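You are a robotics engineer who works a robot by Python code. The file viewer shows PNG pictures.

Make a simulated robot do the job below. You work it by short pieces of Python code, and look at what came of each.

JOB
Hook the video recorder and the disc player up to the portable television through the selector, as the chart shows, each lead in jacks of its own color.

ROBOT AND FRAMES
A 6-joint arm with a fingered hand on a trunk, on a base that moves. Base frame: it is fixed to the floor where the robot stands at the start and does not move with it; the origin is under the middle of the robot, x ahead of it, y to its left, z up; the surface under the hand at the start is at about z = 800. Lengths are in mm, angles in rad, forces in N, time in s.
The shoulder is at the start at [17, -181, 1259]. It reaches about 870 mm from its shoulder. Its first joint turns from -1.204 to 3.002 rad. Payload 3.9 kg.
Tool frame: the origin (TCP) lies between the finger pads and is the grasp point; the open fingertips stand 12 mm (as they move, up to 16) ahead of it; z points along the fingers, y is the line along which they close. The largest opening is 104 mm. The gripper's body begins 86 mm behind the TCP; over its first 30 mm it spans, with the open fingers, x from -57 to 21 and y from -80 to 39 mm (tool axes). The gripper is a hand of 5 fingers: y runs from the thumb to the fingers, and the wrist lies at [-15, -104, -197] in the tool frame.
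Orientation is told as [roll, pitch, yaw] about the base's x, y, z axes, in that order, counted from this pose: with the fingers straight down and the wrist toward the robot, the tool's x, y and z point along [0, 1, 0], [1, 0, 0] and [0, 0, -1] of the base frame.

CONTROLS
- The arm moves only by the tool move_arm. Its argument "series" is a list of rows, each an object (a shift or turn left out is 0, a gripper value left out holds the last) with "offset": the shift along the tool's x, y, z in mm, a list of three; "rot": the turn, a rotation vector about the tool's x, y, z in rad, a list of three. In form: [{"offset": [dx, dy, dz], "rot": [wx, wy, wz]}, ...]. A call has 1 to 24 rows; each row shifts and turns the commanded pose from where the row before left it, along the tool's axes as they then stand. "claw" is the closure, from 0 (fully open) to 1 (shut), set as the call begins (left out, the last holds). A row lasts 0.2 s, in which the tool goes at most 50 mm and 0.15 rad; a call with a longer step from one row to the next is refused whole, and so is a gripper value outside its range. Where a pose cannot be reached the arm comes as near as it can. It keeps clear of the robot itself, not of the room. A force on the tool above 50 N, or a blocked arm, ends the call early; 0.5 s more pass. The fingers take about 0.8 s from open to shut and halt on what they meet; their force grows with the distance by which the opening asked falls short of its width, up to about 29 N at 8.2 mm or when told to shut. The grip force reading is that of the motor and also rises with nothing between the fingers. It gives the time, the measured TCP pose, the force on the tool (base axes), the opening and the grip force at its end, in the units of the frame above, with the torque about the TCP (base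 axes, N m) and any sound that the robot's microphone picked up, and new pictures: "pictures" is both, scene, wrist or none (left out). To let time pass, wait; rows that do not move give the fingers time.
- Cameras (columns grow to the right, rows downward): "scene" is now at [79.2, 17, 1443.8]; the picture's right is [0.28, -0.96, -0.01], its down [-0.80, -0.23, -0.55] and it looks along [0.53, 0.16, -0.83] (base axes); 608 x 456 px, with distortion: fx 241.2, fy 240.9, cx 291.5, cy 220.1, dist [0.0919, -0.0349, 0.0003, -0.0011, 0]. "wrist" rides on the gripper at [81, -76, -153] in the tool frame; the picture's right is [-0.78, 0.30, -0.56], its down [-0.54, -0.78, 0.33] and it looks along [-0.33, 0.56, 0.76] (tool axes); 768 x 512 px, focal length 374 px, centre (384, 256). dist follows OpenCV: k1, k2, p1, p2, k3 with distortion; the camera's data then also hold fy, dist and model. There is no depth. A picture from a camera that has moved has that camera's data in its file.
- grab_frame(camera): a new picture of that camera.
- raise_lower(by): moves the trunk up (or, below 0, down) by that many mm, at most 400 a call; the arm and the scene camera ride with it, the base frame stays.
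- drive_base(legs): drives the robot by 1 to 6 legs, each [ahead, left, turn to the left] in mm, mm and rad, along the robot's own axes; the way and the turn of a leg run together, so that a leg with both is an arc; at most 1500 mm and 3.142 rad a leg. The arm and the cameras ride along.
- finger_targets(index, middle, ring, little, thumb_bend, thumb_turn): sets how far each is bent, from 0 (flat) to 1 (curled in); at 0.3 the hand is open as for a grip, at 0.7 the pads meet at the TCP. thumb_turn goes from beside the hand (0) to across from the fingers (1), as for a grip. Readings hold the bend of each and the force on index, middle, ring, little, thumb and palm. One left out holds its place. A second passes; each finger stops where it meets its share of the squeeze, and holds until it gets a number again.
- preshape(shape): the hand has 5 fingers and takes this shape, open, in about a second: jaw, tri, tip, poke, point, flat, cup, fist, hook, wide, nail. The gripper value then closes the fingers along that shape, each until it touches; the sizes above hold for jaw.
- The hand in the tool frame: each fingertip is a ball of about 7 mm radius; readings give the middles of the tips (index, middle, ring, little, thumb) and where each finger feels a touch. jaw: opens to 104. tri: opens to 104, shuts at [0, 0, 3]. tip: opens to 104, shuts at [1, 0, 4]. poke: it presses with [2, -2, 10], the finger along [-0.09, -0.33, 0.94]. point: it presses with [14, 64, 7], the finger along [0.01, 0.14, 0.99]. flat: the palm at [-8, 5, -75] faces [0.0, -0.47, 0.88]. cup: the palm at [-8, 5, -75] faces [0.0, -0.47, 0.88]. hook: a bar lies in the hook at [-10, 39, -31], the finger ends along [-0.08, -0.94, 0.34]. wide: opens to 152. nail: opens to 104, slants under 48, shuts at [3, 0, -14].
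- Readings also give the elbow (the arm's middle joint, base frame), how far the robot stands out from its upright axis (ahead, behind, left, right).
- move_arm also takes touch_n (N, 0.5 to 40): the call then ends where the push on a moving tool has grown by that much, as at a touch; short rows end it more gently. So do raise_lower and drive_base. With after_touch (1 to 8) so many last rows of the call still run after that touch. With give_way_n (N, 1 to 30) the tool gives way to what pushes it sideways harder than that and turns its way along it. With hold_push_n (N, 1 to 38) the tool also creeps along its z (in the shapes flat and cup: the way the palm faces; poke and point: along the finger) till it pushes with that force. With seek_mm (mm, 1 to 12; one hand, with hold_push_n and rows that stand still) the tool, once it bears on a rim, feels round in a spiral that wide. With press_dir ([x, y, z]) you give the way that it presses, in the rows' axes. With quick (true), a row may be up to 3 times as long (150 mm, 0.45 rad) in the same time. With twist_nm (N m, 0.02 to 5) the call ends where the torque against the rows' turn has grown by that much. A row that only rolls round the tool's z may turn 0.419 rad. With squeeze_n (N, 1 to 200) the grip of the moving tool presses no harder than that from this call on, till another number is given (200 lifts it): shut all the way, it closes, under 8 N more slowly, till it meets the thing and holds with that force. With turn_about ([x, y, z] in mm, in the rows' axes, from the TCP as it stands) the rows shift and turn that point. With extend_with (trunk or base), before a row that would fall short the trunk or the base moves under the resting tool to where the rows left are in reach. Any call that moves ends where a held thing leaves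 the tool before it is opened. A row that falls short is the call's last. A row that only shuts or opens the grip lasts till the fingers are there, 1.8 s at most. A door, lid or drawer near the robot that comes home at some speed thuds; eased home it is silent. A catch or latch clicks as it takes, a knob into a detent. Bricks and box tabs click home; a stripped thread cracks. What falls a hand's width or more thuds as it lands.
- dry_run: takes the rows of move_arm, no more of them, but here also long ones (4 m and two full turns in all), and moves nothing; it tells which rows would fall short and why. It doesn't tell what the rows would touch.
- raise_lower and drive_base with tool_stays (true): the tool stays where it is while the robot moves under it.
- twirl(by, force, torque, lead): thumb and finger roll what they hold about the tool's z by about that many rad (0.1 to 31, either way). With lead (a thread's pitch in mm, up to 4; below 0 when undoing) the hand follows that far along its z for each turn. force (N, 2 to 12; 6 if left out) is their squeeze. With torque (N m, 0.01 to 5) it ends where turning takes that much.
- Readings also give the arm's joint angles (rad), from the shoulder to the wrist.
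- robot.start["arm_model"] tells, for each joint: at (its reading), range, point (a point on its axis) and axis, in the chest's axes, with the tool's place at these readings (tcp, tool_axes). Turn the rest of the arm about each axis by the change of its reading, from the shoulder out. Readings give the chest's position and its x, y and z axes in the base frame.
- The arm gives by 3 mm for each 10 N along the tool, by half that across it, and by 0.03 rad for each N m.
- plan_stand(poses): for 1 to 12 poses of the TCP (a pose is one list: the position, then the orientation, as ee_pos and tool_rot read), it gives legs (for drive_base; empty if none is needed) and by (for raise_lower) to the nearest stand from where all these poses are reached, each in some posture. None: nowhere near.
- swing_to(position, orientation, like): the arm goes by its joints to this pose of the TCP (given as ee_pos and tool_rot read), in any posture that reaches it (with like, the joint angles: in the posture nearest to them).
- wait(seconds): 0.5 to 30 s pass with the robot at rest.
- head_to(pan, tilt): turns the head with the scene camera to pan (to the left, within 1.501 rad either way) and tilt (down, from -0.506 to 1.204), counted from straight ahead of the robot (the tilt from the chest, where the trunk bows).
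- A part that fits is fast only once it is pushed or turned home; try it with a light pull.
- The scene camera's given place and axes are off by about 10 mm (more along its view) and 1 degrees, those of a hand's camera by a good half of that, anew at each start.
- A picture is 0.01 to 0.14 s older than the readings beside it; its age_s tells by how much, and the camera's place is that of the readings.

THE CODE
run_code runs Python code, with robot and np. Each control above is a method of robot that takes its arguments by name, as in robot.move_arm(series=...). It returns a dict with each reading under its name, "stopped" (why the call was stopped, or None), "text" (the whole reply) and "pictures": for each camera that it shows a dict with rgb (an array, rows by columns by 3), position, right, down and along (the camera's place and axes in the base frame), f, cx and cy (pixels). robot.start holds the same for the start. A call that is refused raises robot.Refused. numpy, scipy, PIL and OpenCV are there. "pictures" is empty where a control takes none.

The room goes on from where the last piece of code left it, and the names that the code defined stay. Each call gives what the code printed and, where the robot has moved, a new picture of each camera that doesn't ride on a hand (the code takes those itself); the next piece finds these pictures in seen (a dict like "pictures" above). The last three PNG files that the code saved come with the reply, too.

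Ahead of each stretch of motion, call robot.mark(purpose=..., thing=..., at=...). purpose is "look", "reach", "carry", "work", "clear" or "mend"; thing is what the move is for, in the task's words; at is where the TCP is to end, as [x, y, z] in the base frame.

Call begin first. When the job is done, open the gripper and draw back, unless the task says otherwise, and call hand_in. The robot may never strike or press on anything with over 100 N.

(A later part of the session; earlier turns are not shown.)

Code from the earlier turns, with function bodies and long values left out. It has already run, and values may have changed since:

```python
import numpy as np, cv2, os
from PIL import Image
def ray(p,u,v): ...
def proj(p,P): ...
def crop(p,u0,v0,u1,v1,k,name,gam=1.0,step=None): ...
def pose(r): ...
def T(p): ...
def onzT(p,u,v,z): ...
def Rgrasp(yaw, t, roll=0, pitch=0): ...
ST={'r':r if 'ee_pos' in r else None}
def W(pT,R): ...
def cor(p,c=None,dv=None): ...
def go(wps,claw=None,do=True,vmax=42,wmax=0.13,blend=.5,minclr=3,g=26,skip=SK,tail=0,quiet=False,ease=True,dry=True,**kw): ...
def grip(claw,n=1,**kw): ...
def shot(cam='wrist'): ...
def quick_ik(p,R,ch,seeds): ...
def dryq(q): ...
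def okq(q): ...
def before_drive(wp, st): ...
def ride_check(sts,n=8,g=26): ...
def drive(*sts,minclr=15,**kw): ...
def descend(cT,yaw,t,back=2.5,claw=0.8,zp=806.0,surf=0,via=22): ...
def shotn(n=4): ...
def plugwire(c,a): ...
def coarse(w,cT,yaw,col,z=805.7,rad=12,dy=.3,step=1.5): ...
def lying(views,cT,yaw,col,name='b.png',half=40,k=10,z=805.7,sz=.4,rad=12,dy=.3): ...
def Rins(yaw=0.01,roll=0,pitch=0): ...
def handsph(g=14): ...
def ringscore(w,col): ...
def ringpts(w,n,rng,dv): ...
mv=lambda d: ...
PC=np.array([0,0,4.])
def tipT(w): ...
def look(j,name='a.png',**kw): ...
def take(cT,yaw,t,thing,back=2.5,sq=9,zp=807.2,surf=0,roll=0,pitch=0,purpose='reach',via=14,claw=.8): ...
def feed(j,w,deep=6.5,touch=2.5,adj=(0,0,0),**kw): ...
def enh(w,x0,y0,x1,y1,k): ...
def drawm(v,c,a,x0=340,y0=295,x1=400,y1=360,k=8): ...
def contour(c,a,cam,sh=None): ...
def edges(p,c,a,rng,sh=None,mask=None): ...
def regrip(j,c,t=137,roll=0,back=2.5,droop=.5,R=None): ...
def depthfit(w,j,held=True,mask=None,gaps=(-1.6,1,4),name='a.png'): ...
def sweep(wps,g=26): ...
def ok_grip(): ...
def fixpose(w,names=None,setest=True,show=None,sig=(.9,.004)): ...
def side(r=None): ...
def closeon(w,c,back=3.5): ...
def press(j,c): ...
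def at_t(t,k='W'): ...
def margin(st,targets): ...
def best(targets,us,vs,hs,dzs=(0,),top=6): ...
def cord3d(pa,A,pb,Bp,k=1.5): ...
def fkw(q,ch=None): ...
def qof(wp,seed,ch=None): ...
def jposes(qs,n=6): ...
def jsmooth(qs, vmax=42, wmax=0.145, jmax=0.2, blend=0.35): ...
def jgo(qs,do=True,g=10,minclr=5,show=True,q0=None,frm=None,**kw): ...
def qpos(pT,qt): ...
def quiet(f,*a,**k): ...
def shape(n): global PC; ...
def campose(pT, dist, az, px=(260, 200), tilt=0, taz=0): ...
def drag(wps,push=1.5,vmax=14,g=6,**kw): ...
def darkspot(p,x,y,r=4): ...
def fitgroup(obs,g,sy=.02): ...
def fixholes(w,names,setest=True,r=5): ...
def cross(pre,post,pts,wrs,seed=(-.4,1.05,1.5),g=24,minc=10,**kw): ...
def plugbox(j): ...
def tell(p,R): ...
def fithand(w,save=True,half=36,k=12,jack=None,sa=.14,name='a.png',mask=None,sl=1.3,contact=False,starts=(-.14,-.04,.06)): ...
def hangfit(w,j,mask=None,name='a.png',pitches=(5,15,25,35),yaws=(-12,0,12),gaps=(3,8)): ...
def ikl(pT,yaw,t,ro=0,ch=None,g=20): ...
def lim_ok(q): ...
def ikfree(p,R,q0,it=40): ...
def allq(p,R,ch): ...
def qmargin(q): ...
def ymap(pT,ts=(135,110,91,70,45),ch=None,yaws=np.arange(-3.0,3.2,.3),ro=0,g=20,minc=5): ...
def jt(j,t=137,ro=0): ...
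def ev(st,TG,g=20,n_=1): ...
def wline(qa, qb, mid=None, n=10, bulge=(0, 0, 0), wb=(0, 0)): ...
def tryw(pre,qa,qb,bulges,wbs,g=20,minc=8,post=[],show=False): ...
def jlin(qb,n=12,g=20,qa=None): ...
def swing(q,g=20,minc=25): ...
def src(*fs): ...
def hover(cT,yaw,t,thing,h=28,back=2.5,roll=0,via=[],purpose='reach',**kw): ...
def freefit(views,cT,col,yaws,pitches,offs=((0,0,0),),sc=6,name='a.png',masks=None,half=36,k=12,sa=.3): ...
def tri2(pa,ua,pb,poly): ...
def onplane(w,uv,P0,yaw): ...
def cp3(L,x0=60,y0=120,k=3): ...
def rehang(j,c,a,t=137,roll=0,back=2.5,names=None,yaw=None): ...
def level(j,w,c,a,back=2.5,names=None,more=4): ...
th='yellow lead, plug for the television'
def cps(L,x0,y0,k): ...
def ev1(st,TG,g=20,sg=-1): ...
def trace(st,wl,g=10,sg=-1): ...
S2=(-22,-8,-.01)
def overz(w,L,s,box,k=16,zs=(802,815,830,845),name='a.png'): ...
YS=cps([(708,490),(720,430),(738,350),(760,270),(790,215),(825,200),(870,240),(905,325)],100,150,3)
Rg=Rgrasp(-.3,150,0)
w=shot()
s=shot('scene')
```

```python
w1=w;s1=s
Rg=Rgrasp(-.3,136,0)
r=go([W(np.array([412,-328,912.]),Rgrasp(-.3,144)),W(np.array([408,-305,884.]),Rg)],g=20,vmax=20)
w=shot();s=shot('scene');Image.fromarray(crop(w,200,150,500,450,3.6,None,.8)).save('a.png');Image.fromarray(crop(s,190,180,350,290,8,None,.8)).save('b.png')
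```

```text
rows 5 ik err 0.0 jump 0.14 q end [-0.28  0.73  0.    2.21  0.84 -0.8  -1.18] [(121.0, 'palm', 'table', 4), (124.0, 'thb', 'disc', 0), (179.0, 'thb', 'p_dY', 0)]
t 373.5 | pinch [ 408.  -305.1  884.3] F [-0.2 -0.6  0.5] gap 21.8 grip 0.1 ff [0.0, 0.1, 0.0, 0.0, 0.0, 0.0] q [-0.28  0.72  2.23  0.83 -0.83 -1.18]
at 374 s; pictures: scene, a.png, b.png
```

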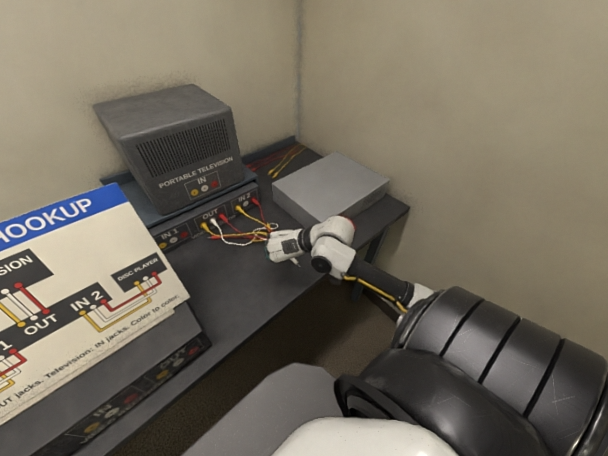

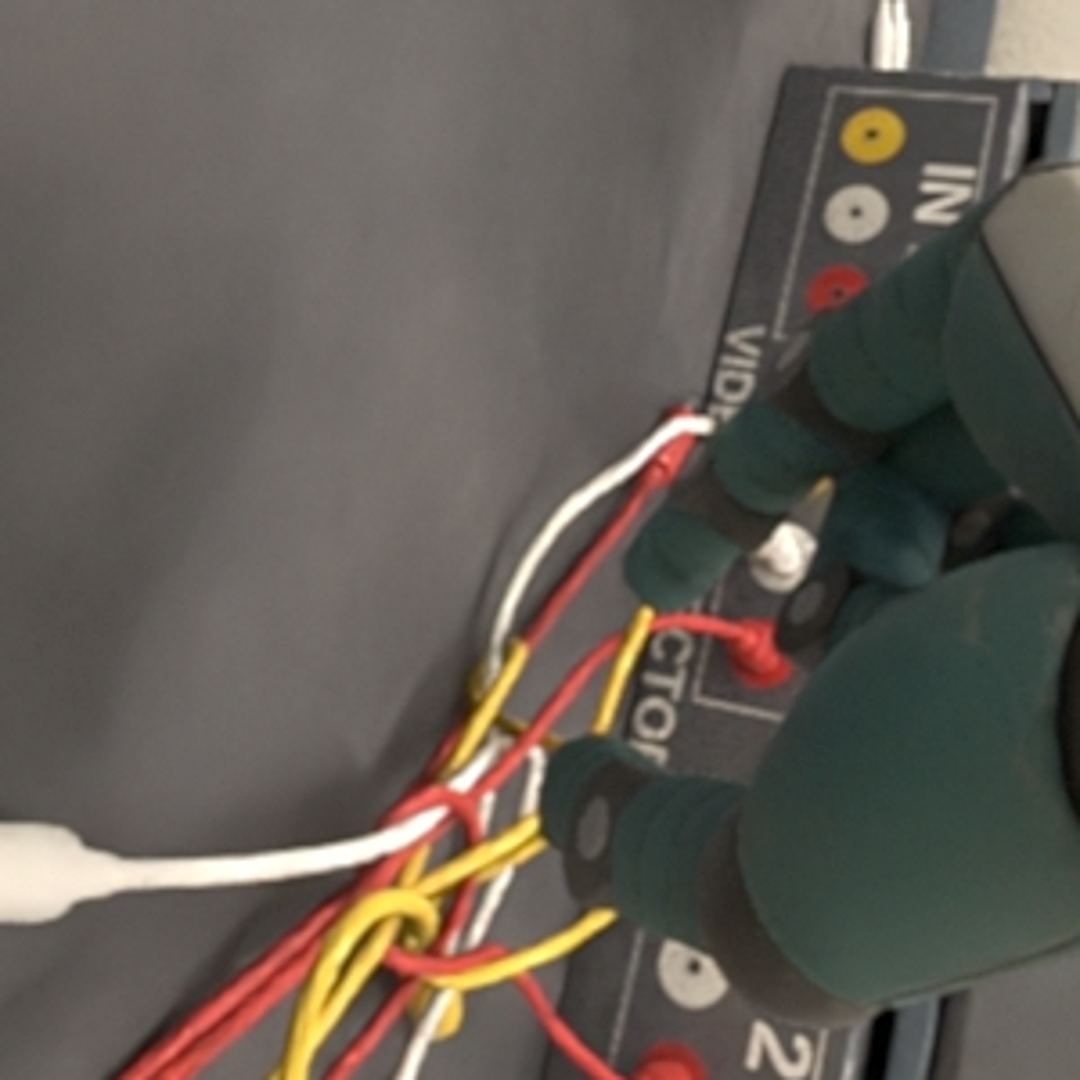

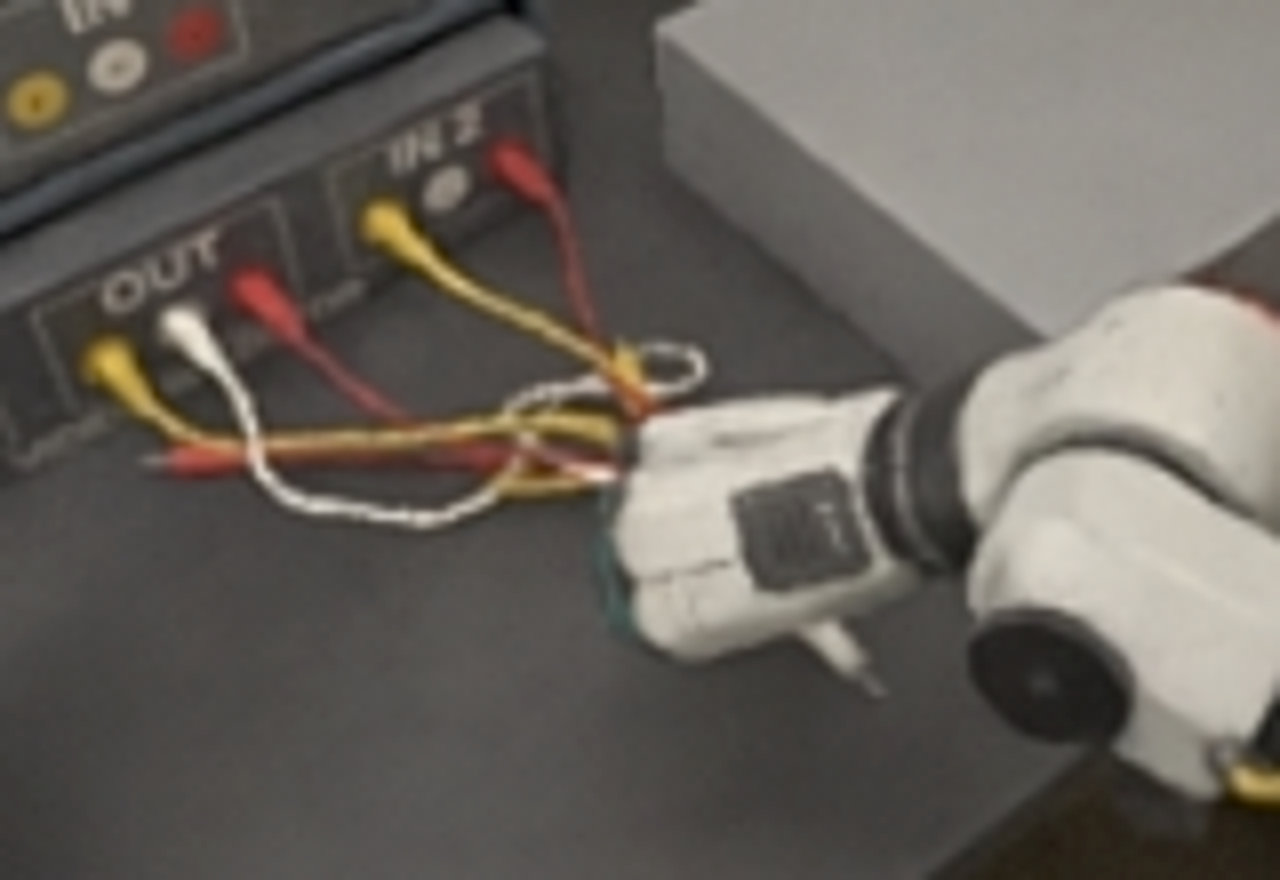

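```python
w1=w;fixpose(w1,names=['i1Y','i1W','i1R','i2W'])
Rg=Rgrasp(.45,150,0)
r=go([W(np.array([468,-388,884.]),Rg)],g=20,vmax=25)
w=shot();s=shot('scene');Image.fromarray(crop(w,100,150,480,512,3,None,.8)).save('a.png');Image.fromarray(crop(s,245,205,325,270,15,None,.8)).save('b.png');Image.fromarray(crop(w1,150,330,400,512,4.5,None,.8)).save('c.png')
```

```text
fixpose {'i1Y': 28, 'i1W': 28, 'i1R': 9, 'i2W': 10} med 0.53 tcp shift [0.7 0.4 0.1] vs est [0.7 0.4 0.2]
rows 8 ik err 0.0 jump 0.22 q end [ 0.54  0.68  0.    1.29  1.45 -1.81 -2.17] [(53.0, 'thb', 'disc', 7), (108.0, 'cam', 'p_dY', 5), (121.0, 'cam', 'p_dR', 7), (122.0, 'palm', 'table', 0)]
t 375.8 | pinch [ 469.5 -388.3  883.2] F [ 0.8  0.1 -0.3] gap 21.9 grip 0.0 ff [0.0, 0.0, 0.1, 0.0, 0.0, 0.0] q [ 0.53  0.68  1.32  1.45 -1.8  -2.15]
at 376 s; pictures: scene, a.png, b.png, c.png
```

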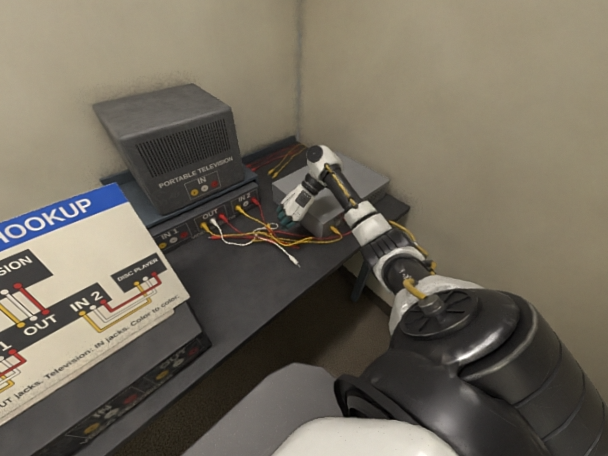

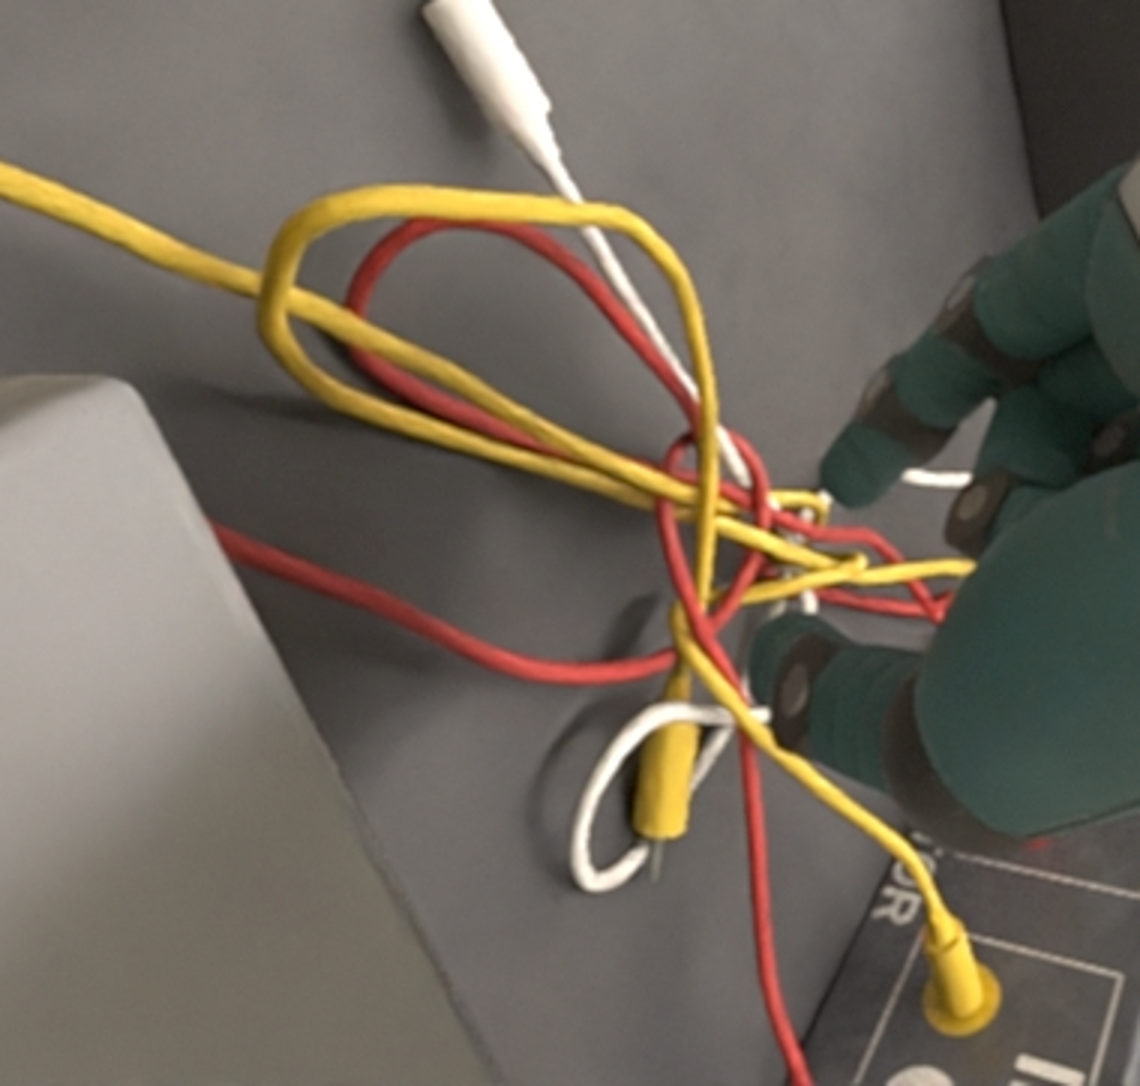

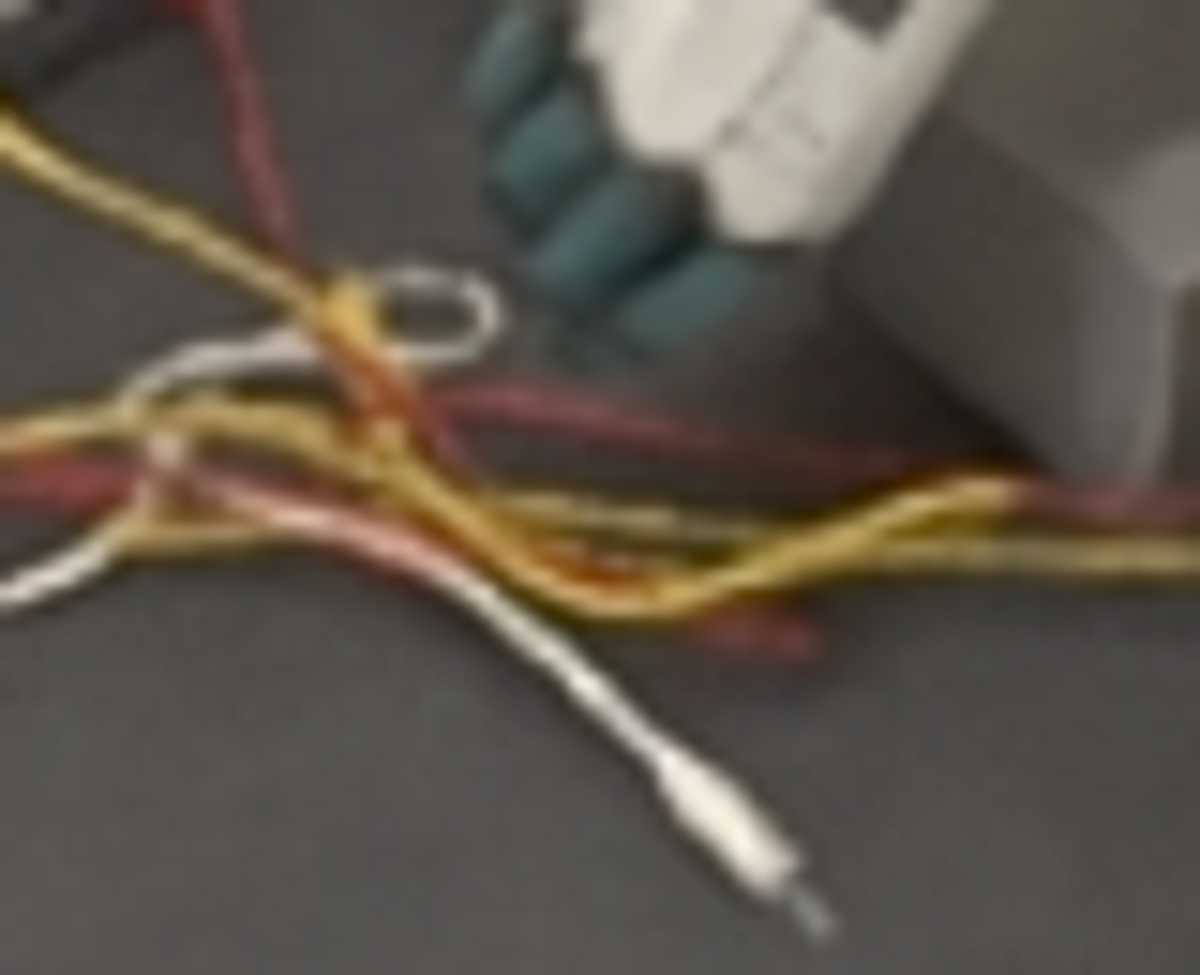

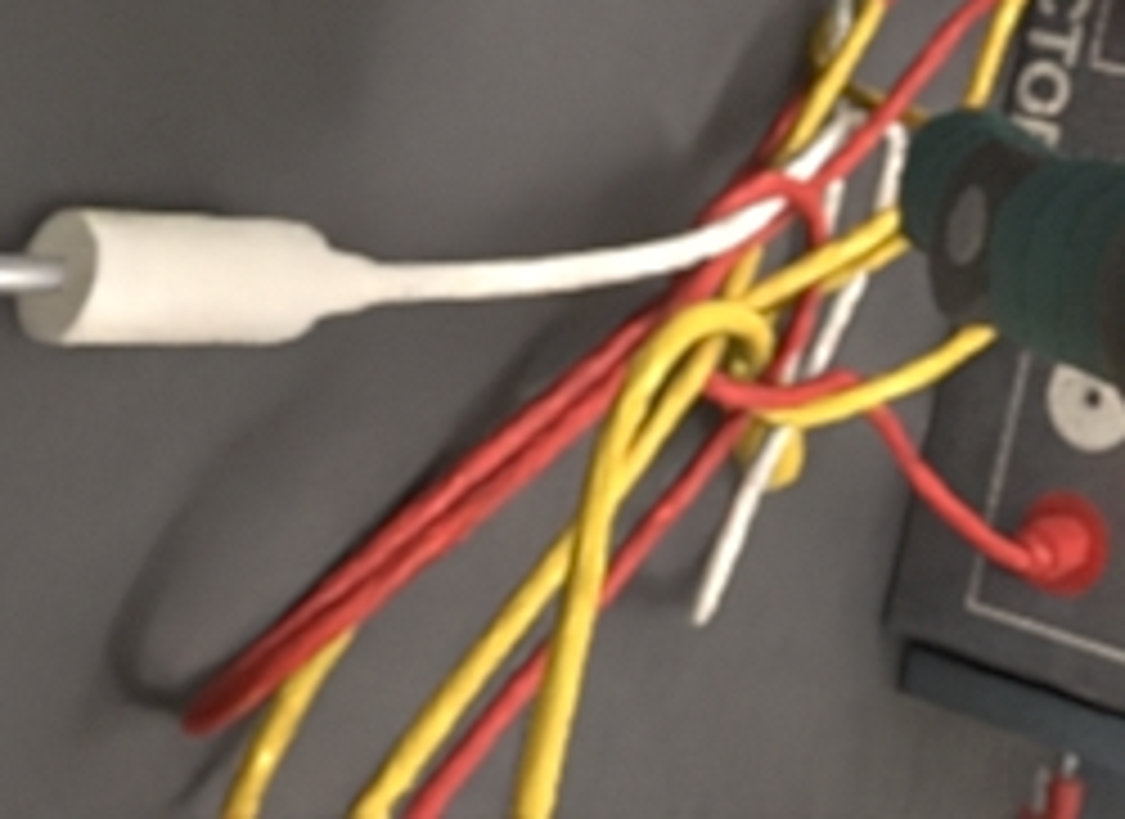

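```python
YS=cps([(708,520),(708,430),(700,350),(682,280),(640,230),(580,212),(480,203)],100,150,3)
overz(w,YS,s,(245,205,325,270),k=15,zs=(820,832,844,856))
tri2(w,[tuple(np.round(x,1)) for x in YS],w1,cps([(740,365),(765,345),(740,318),(700,318),(660,350),(625,420),(600,500),(580,600),(555,700),(535,810)],150,330,4.5))
```

```text
[336. 323.] [[497.0, -345.0], [487.0, -358.0], [477.0, -371.0], [468.0, -384.0]]
[336. 293.] [[478.0, -335.0], [469.0, -349.0], [461.0, -363.0], [453.0, -377.0]]
[333. 266.] [[459.0, -329.0], [452.0, -343.0], [445.0, -358.0], [438.0, -372.0]]
[327. 243.] [[442.0, -328.0], [436.0, -342.0], [431.0, -357.0], [425.0, -371.0]]
[313. 226.] [[426.0, -337.0], [422.0, -350.0], [417.0, -364.0], [413.0, -378.0]]
[293. 220.] [[416.0, -353.0], [412.0, -365.0], [408.0, -378.0], [405.0, -390.0]]
[260. 217.] [[405.0, -377.0], [402.0, -388.0], [399.0, -399.0], [396.0, -409.0]]
(np.float64(335.7), np.float64(323.0)) [ 491. -352.  827.] 0.2
(np.float64(335.7), np.float64(293.0)) [ 466. -355.  837.] 0.1
(np.float64(333.0), np.float64(266.3)) [ 450. -349.  836.] 0.2
(np.float64(327.0), np.float64(243.0)) [ 432. -352.  840.] 0.3
(np.float64(313.0), np.float64(226.3)) [ 416. -367.  847.] 0.3
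(np.float64(293.0), np.float64(220.3)) [ 405. -389.  855.] 0.1
(np.float64(259.7), np.float64(217.3)) [ 399. -398.  844.] 33.4
at 376 s; pictures: a.png
```

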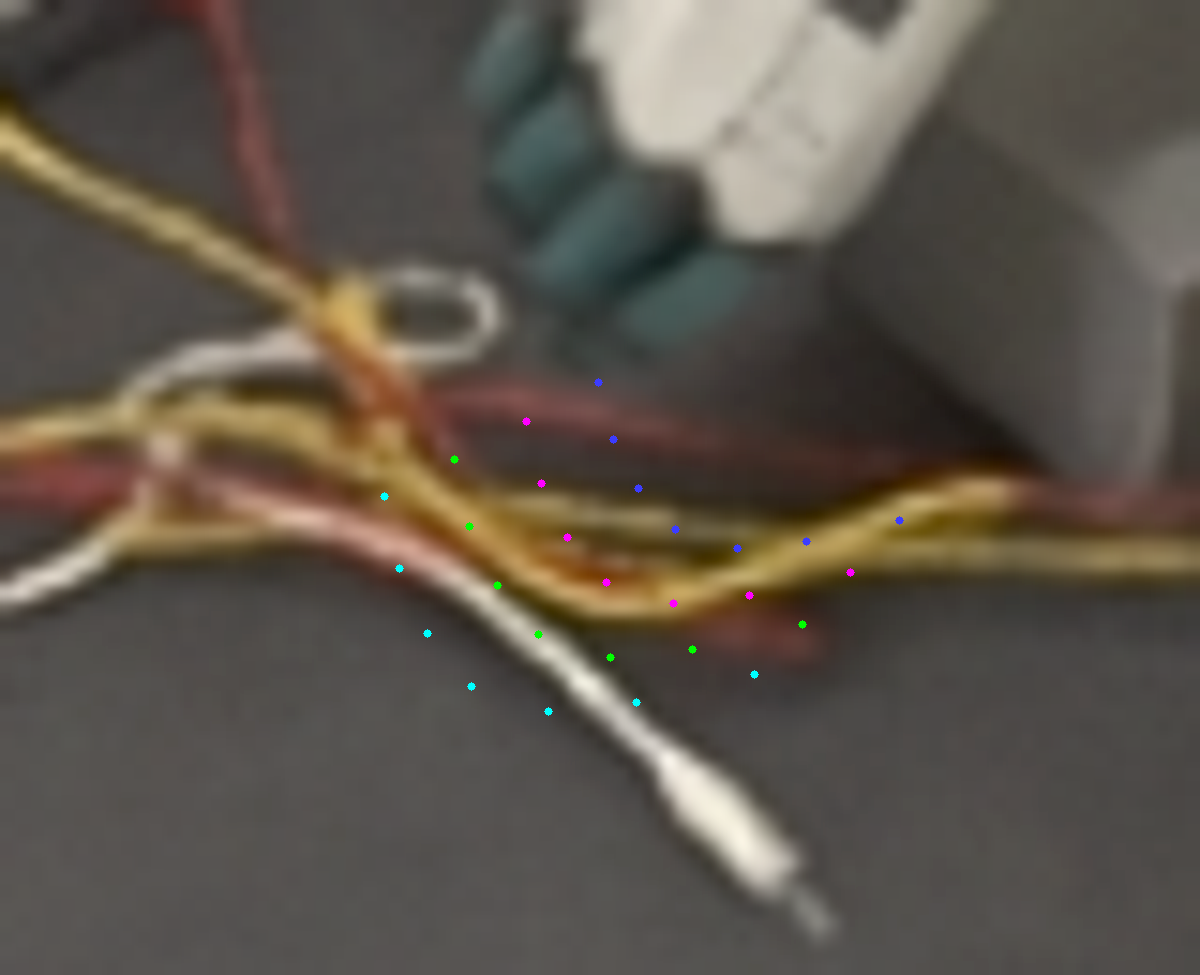

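```python
Rg=Rgrasp(.45,146,0);gp=np.array([426,-356,836.])
for end in [([330,-300,900],.3,146),([345,-270,900],.3,146),([340,-280,880],.4,144)]: print(trace(S2,[(gp,.45,146),end]))
r=go([W(gp+[-2,-2,30],Rg),W(gp,Rg)],claw=.8,g=20,vmax=18,tail=1)
def mk(w,name='a.png',box=(280,240,460,420),k=5):
    im=np.ascontiguousarray(crop(w,*box,k,None,.8));x,y=proj(cor(w),pose(w['r'])[0]+pose(w['r'])[1]@PC)[0];cv2.drawMarker(im,(int((x-box[0]+.5)*k),int((y-box[1]+.5)*k)),(0,255,255));Image.fromarray(im).save(name)
w=shot();mk(w)
```

```text
m0.38 J6 0.56 jump 0.30 (60.0, 'flange', 'disc')
m0.31 J6 0.91 jump 0.13 (62.0, 'flange', 'disc')
m0.41 J6 1.00 jump 0.11 (58.0, 'flange', 'disc')
rows 7 ik err 0.0 jump 0.08 q end [ 0.25  0.73  0.    1.51  1.56 -1.59 -2.19] [(47.0, 'flange', 'disc', 6), (60.0, 'cam', 'p_dY', 6), (83.0, 'palm', 'table', 6), (111.0, 'cam', 'p_dR', 3)]
t 378.3 | pinch [ 423.5 -355.   835.1] F [-0.7 -0.7  0.2] gap 21.9 grip 0.0 ff [0.0, 0.1, 0.1, 0.0, 0.1, 0.1] q [ 0.24  0.74  1.54  1.56 -1.58 -2.17]
at 378 s; pictures: scene, a.png
```

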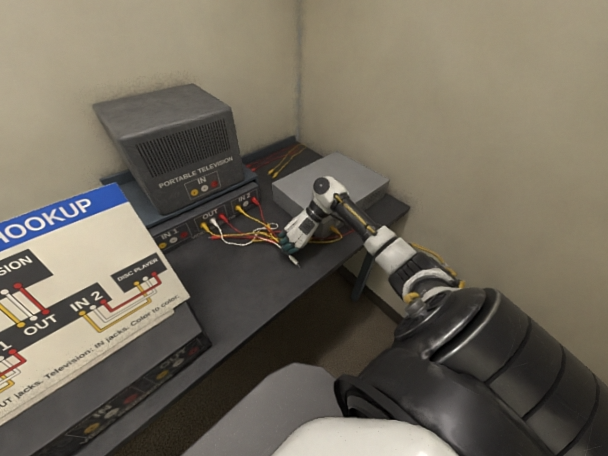

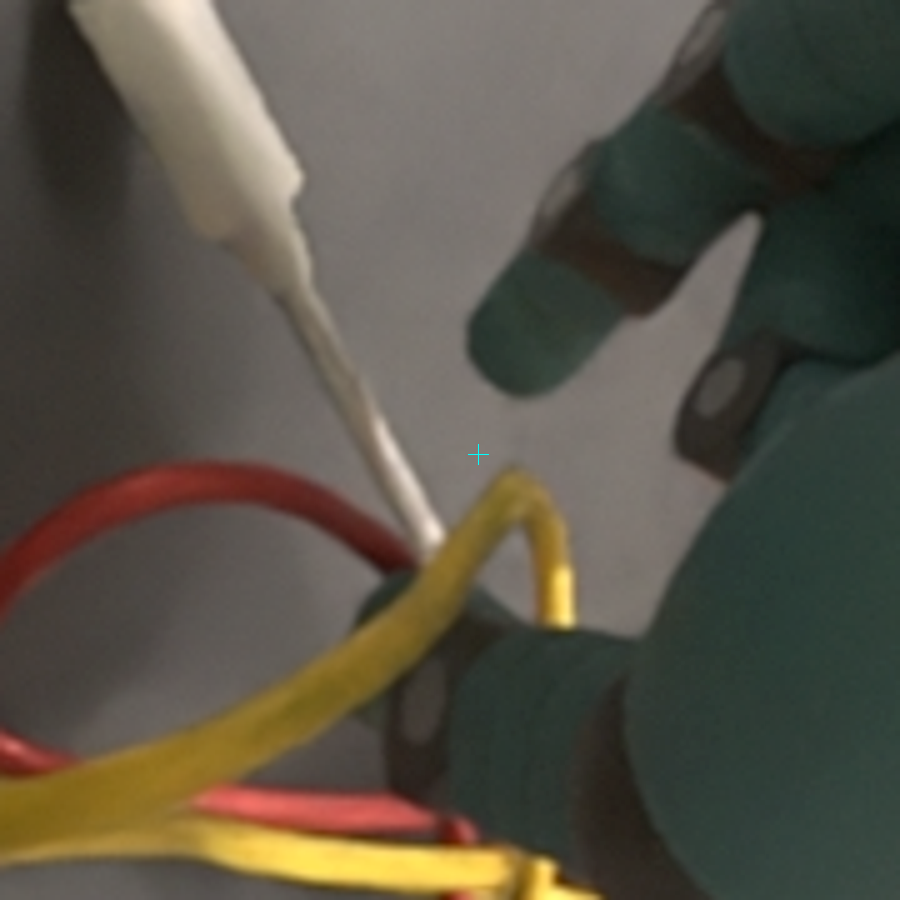

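```python
ST['est']=pose(ST['r'])
r=grip(1.0,n=2,squeeze_n=12)
wps=[W(np.array([416,-346,868.]),Rgrasp(.42,146)),W(np.array([335,-275,895.]),Rgrasp(.35,145))]
robot.mark(purpose='work',thing=th+', draw it through the tangle',at=wps[-1][0].tolist())
r=go(wps,g=4,vmax=12,touch_n=5,ease=False)
w=shot();s=shot('scene');Image.fromarray(crop(w,150,200,520,512,3,None,.8)).save('a.png');Image.fromarray(crop(s,190,180,350,290,8,None,.8)).save('b.png')
```

```text
t 379.8 | pinch [ 423.5 -355.   835.2] F [0.6 0.7 0.4] gap 0.0 grip 12.4 ff [0.0, 0.0, 0.0, 0.0, 0.1, 0.0] q [ 0.24  0.74  1.54  1.56 -1.58 -2.17]
rows 12 ik err 0.0 jump 0.09 q end [-0.3   1.24  0.    2.19  1.8  -0.89 -1.84] [(58.0, 'flange', 'disc', 0), (73.0, 'cam', 'p_dY', 0), (93.0, 'palm', 'table', 0), (196.0, 'curl', 'rec', 11)]
t 383.6 | pinch [ 392.1 -326.1  878.5] F [ 1.7 -0.1 -0.9] gap 0.0 grip 11.3 ff [0.0, 0.1, 0.0, 0.1, 0.0, 0.0] q [ 0.05  0.92  1.84  1.71 -1.37 -1.98]
   >> stopped in row 7: the force on the tool changed by as much as was asked; the commanded pose now lies on the row's line, as far along as the tool got
   miss [ 57.2 -51.3 -16.5]
at 384 s; pictures: scene, a.png, b.png
```

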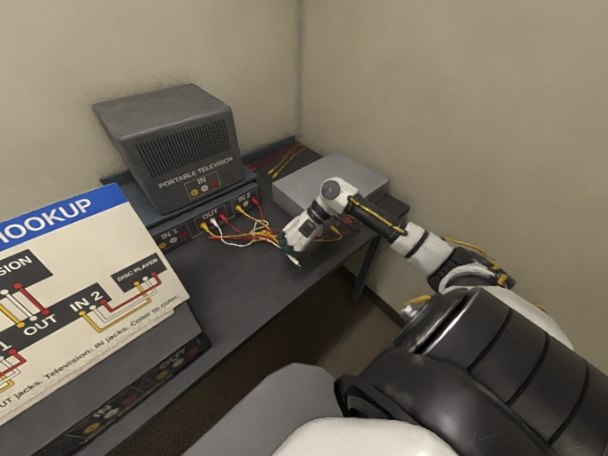

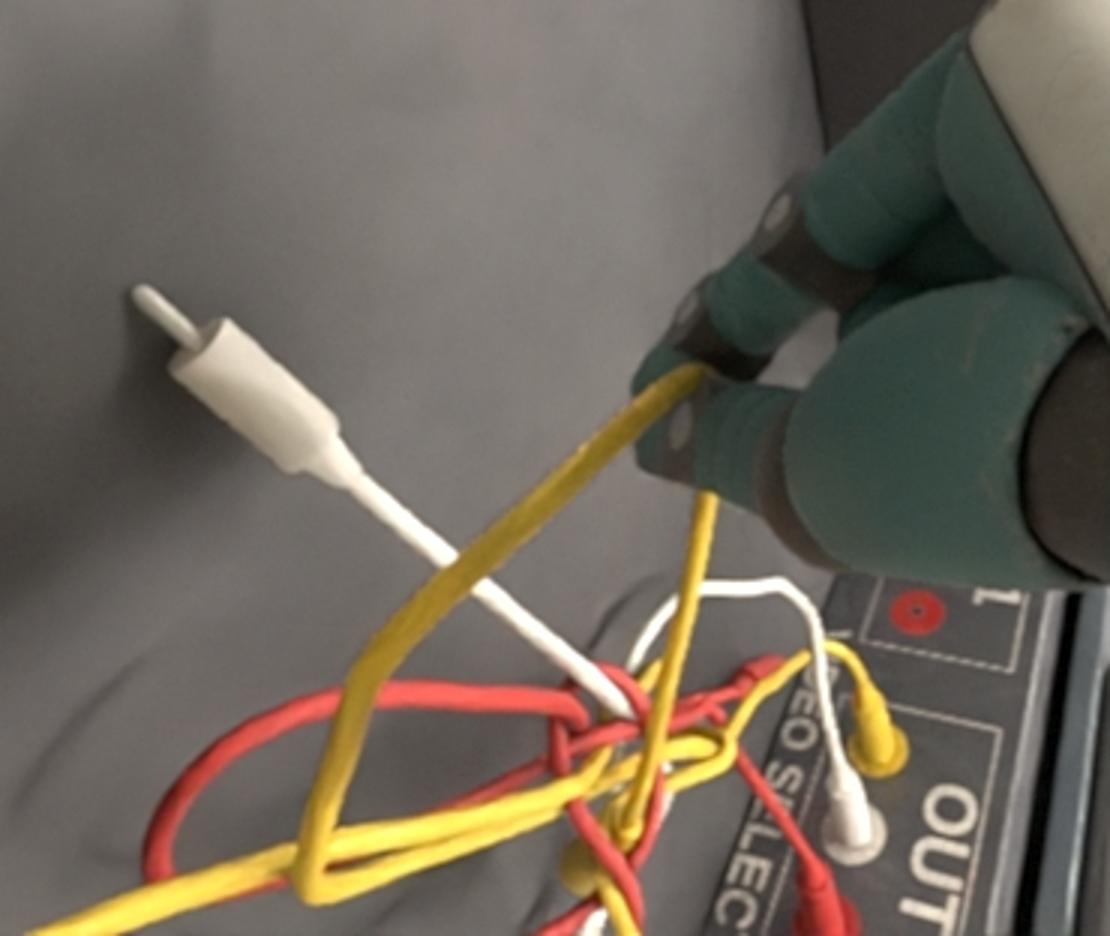

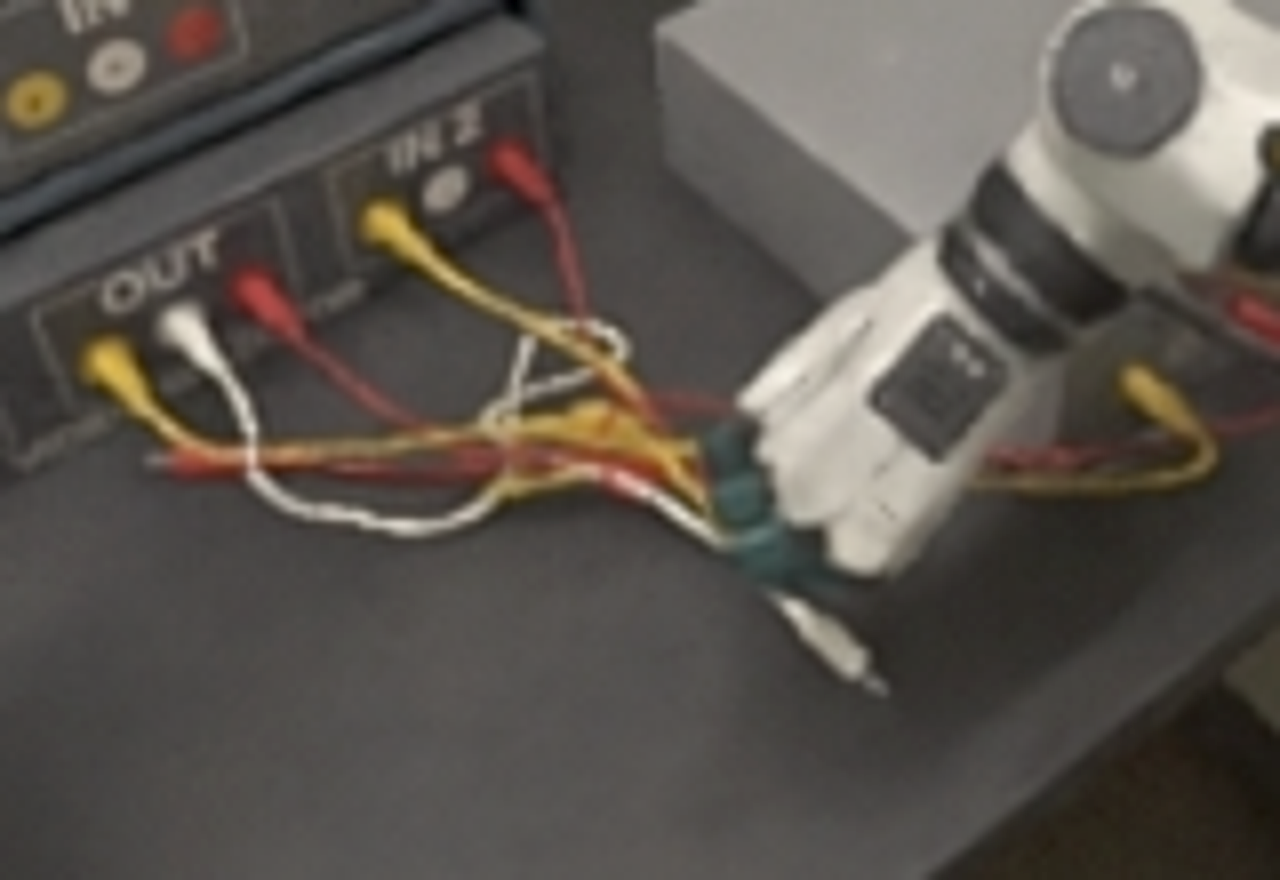

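```python
Image.fromarray(crop(w,305,415,405,512,11,None,.7)).save('a.png')
Image.fromarray(crop(s,240,210,300,255,20,None,.7)).save('b.png')
```

```text
at 384 s; pictures: a.png, b.png
```

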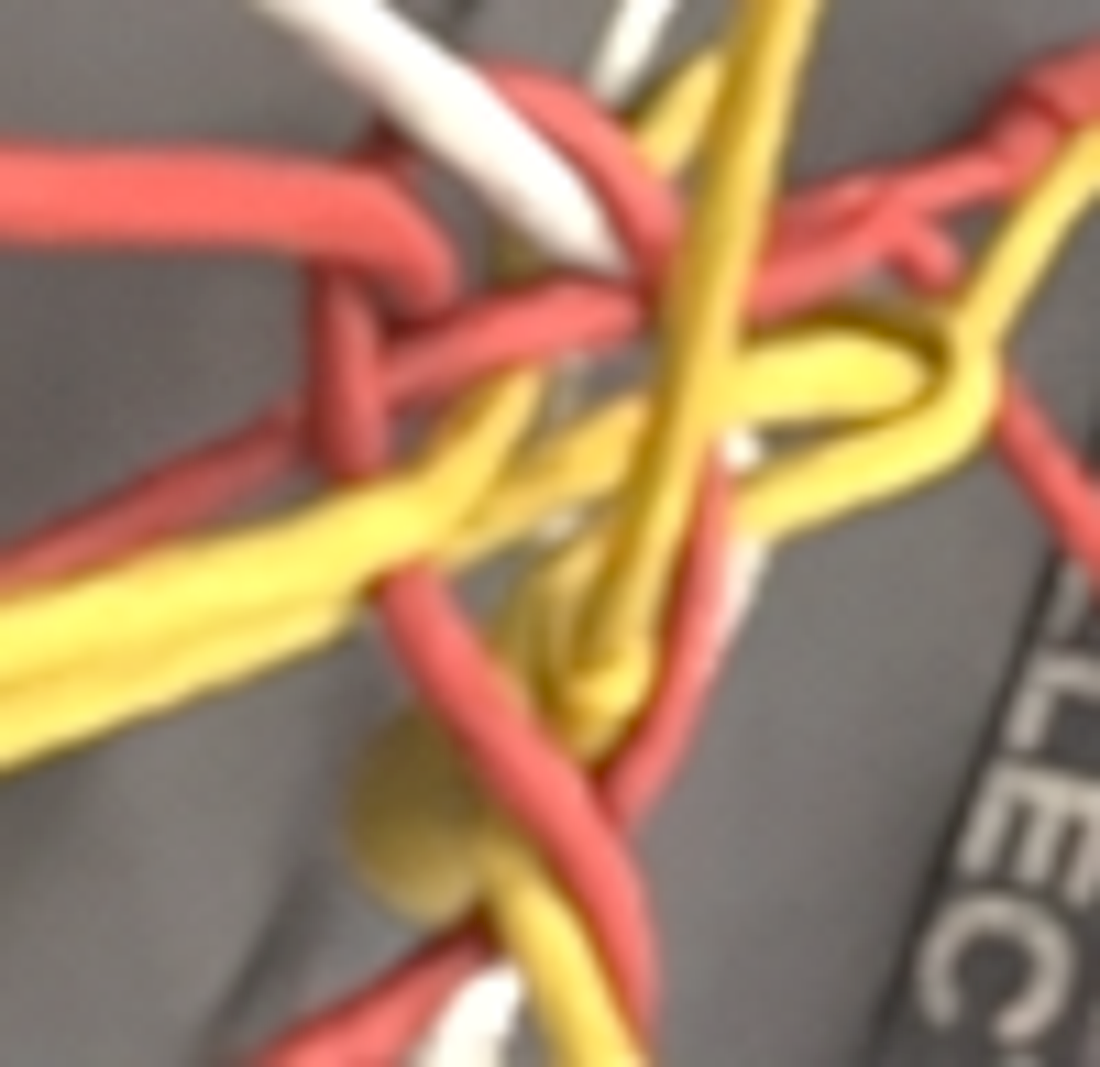

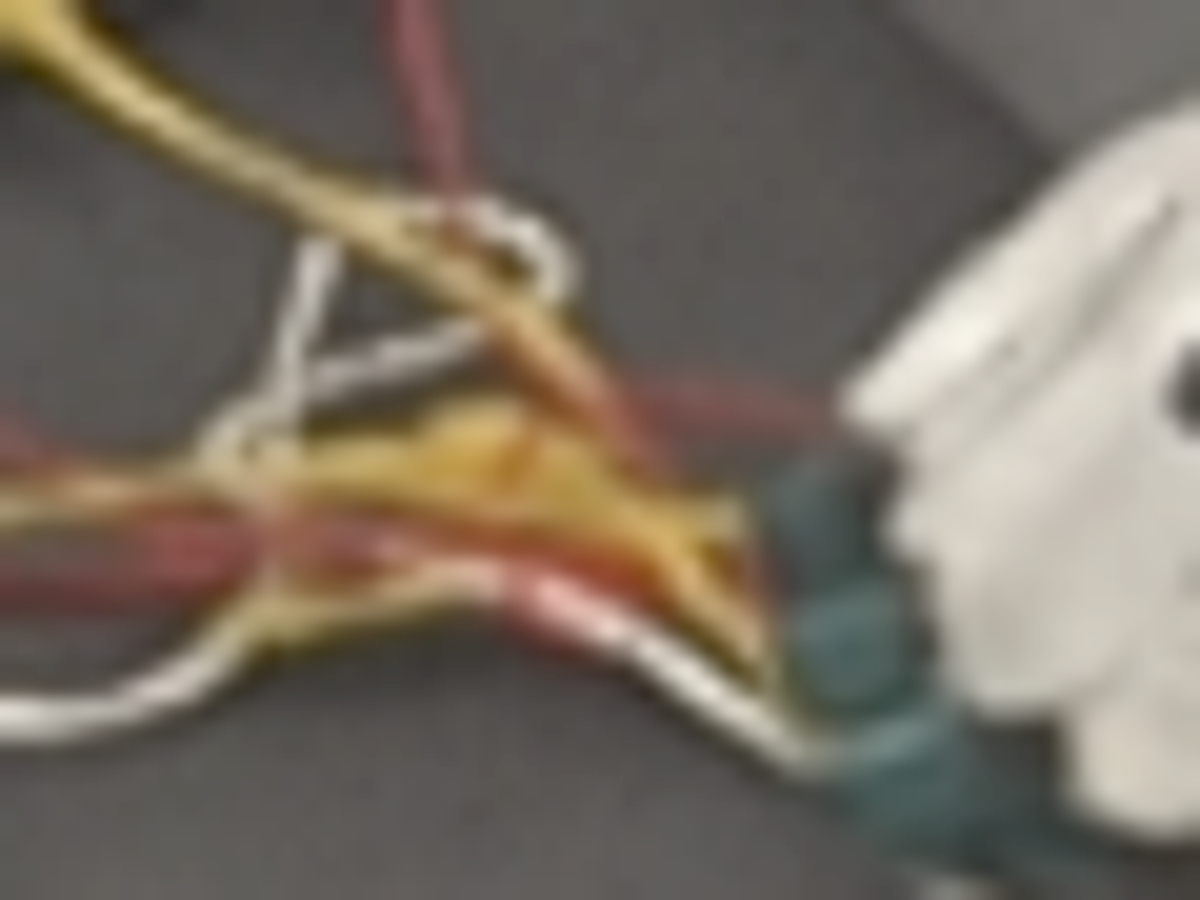

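```python
ST['est']=pose(ST['r'])
r=go([W(np.array([415,-335,905.]),Rgrasp(.3,147)),W(np.array([448,-345,932.]),Rgrasp(.25,148))],g=4,vmax=16)
r=go([W(np.array([438,-340,985.]),Rgrasp(.25,148))],g=4,vmax=6,touch_n=6,ease=False)
w=shot();s=shot('scene');Image.fromarray(crop(w,100,200,470,512,3,None,.8)).save('a.png');Image.fromarray(crop(s,190,180,350,290,8,None,.8)).save('b.png')
```

```text
rows 7 ik err 0.0 jump 0.05 q end [ 0.28  0.85  0.    1.76  1.6  -1.49 -1.76] [(105.0, 'flange', 'disc', 0), (127.0, 'cam', 'p_dY', 0), (131.0, 'palm', 'table', 0)]
t 385.5 | pinch [ 448.6 -345.7  931.2] F [-0.  -0.2 -1.1] gap 0.0 grip 12.1 ff [0.0, 0.0, 0.0, 0.1, 0.0, 0.0] q [ 0.27  0.85  1.79  1.59 -1.48 -1.74]
rows 10 ik err 0.0 jump 0.02 q end [ 0.29  0.98  0.    1.87  1.72 -1.45 -1.64] [(124.0, 'thb', 'disc', 0), (170.0, 'cam', 'p_dY', 0), (185.0, 'palm', 'table', 0)]
t 388.2 | pinch [ 439.6 -340.1  982.5] F [ 3.  -0.5 -3.7] gap 0.0 grip 12.4 ff [0.1, 0.0, 0.1, 0.0, 0.1, 0.1] q [ 0.29  0.97  1.89  1.7  -1.46 -1.63]
at 388 s; pictures: scene, a.png, b.png
```

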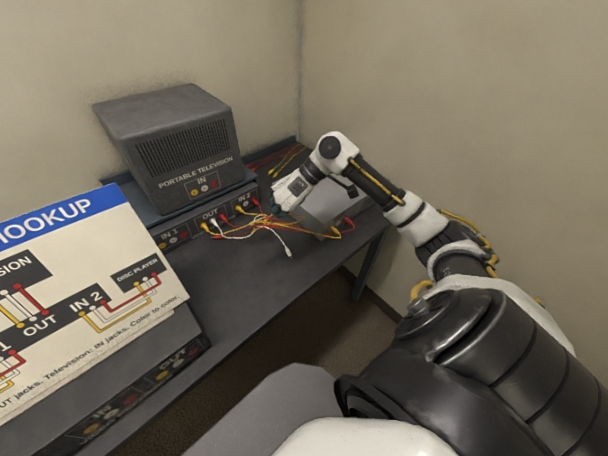

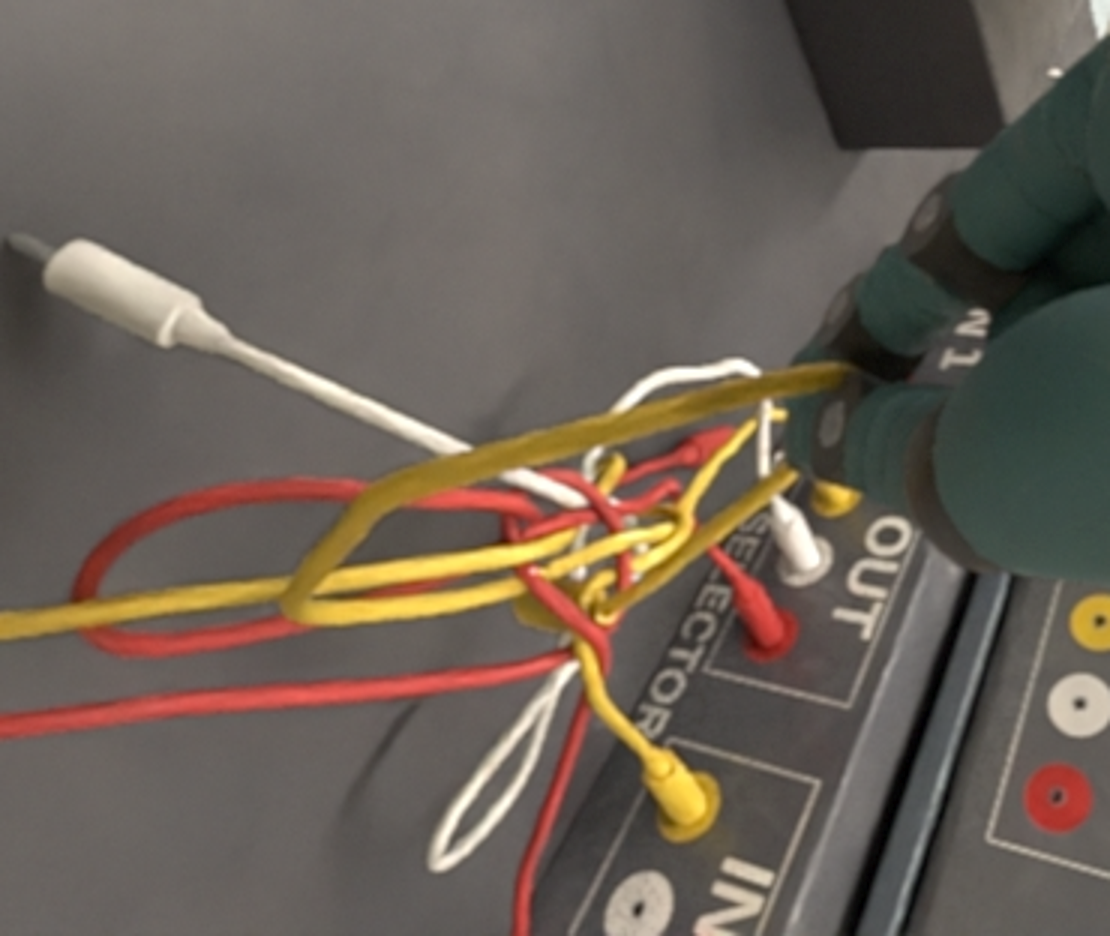

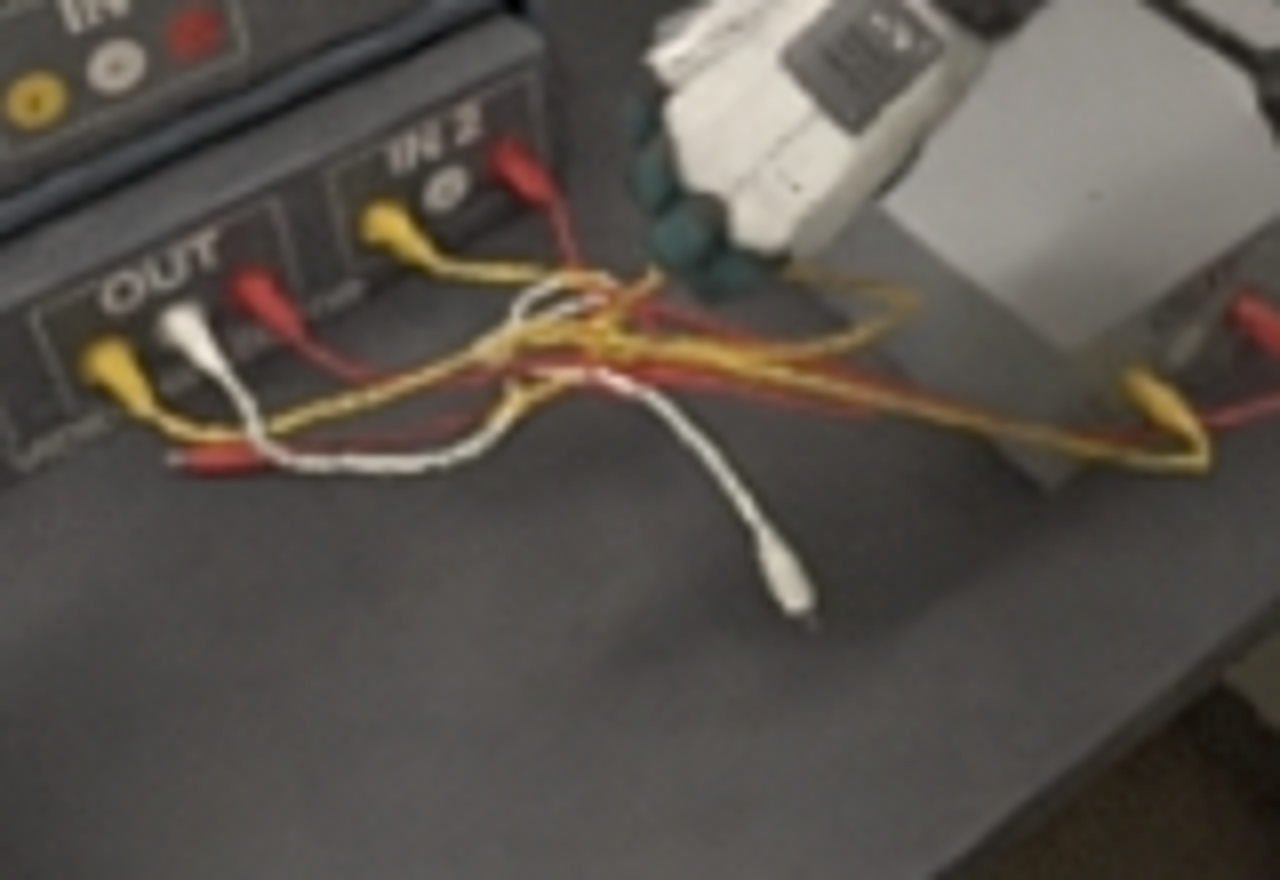

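```python
Image.fromarray(crop(w,250,345,345,440,12,None,.65)).save('a.png');print(T(cor(w)['position']).round(0),T(cor(w)['right']).round(2),T(cor(w)['down']).round(2),T(ray(cor(w),298,400)[1]).round(2))
```

```text
[ 309. -451. 1076.] [0.28 0.37 0.88] [ 0.8 -0.6 -0. ] [ 0.7   0.36 -0.61]
at 388 s; pictures: a.png
```

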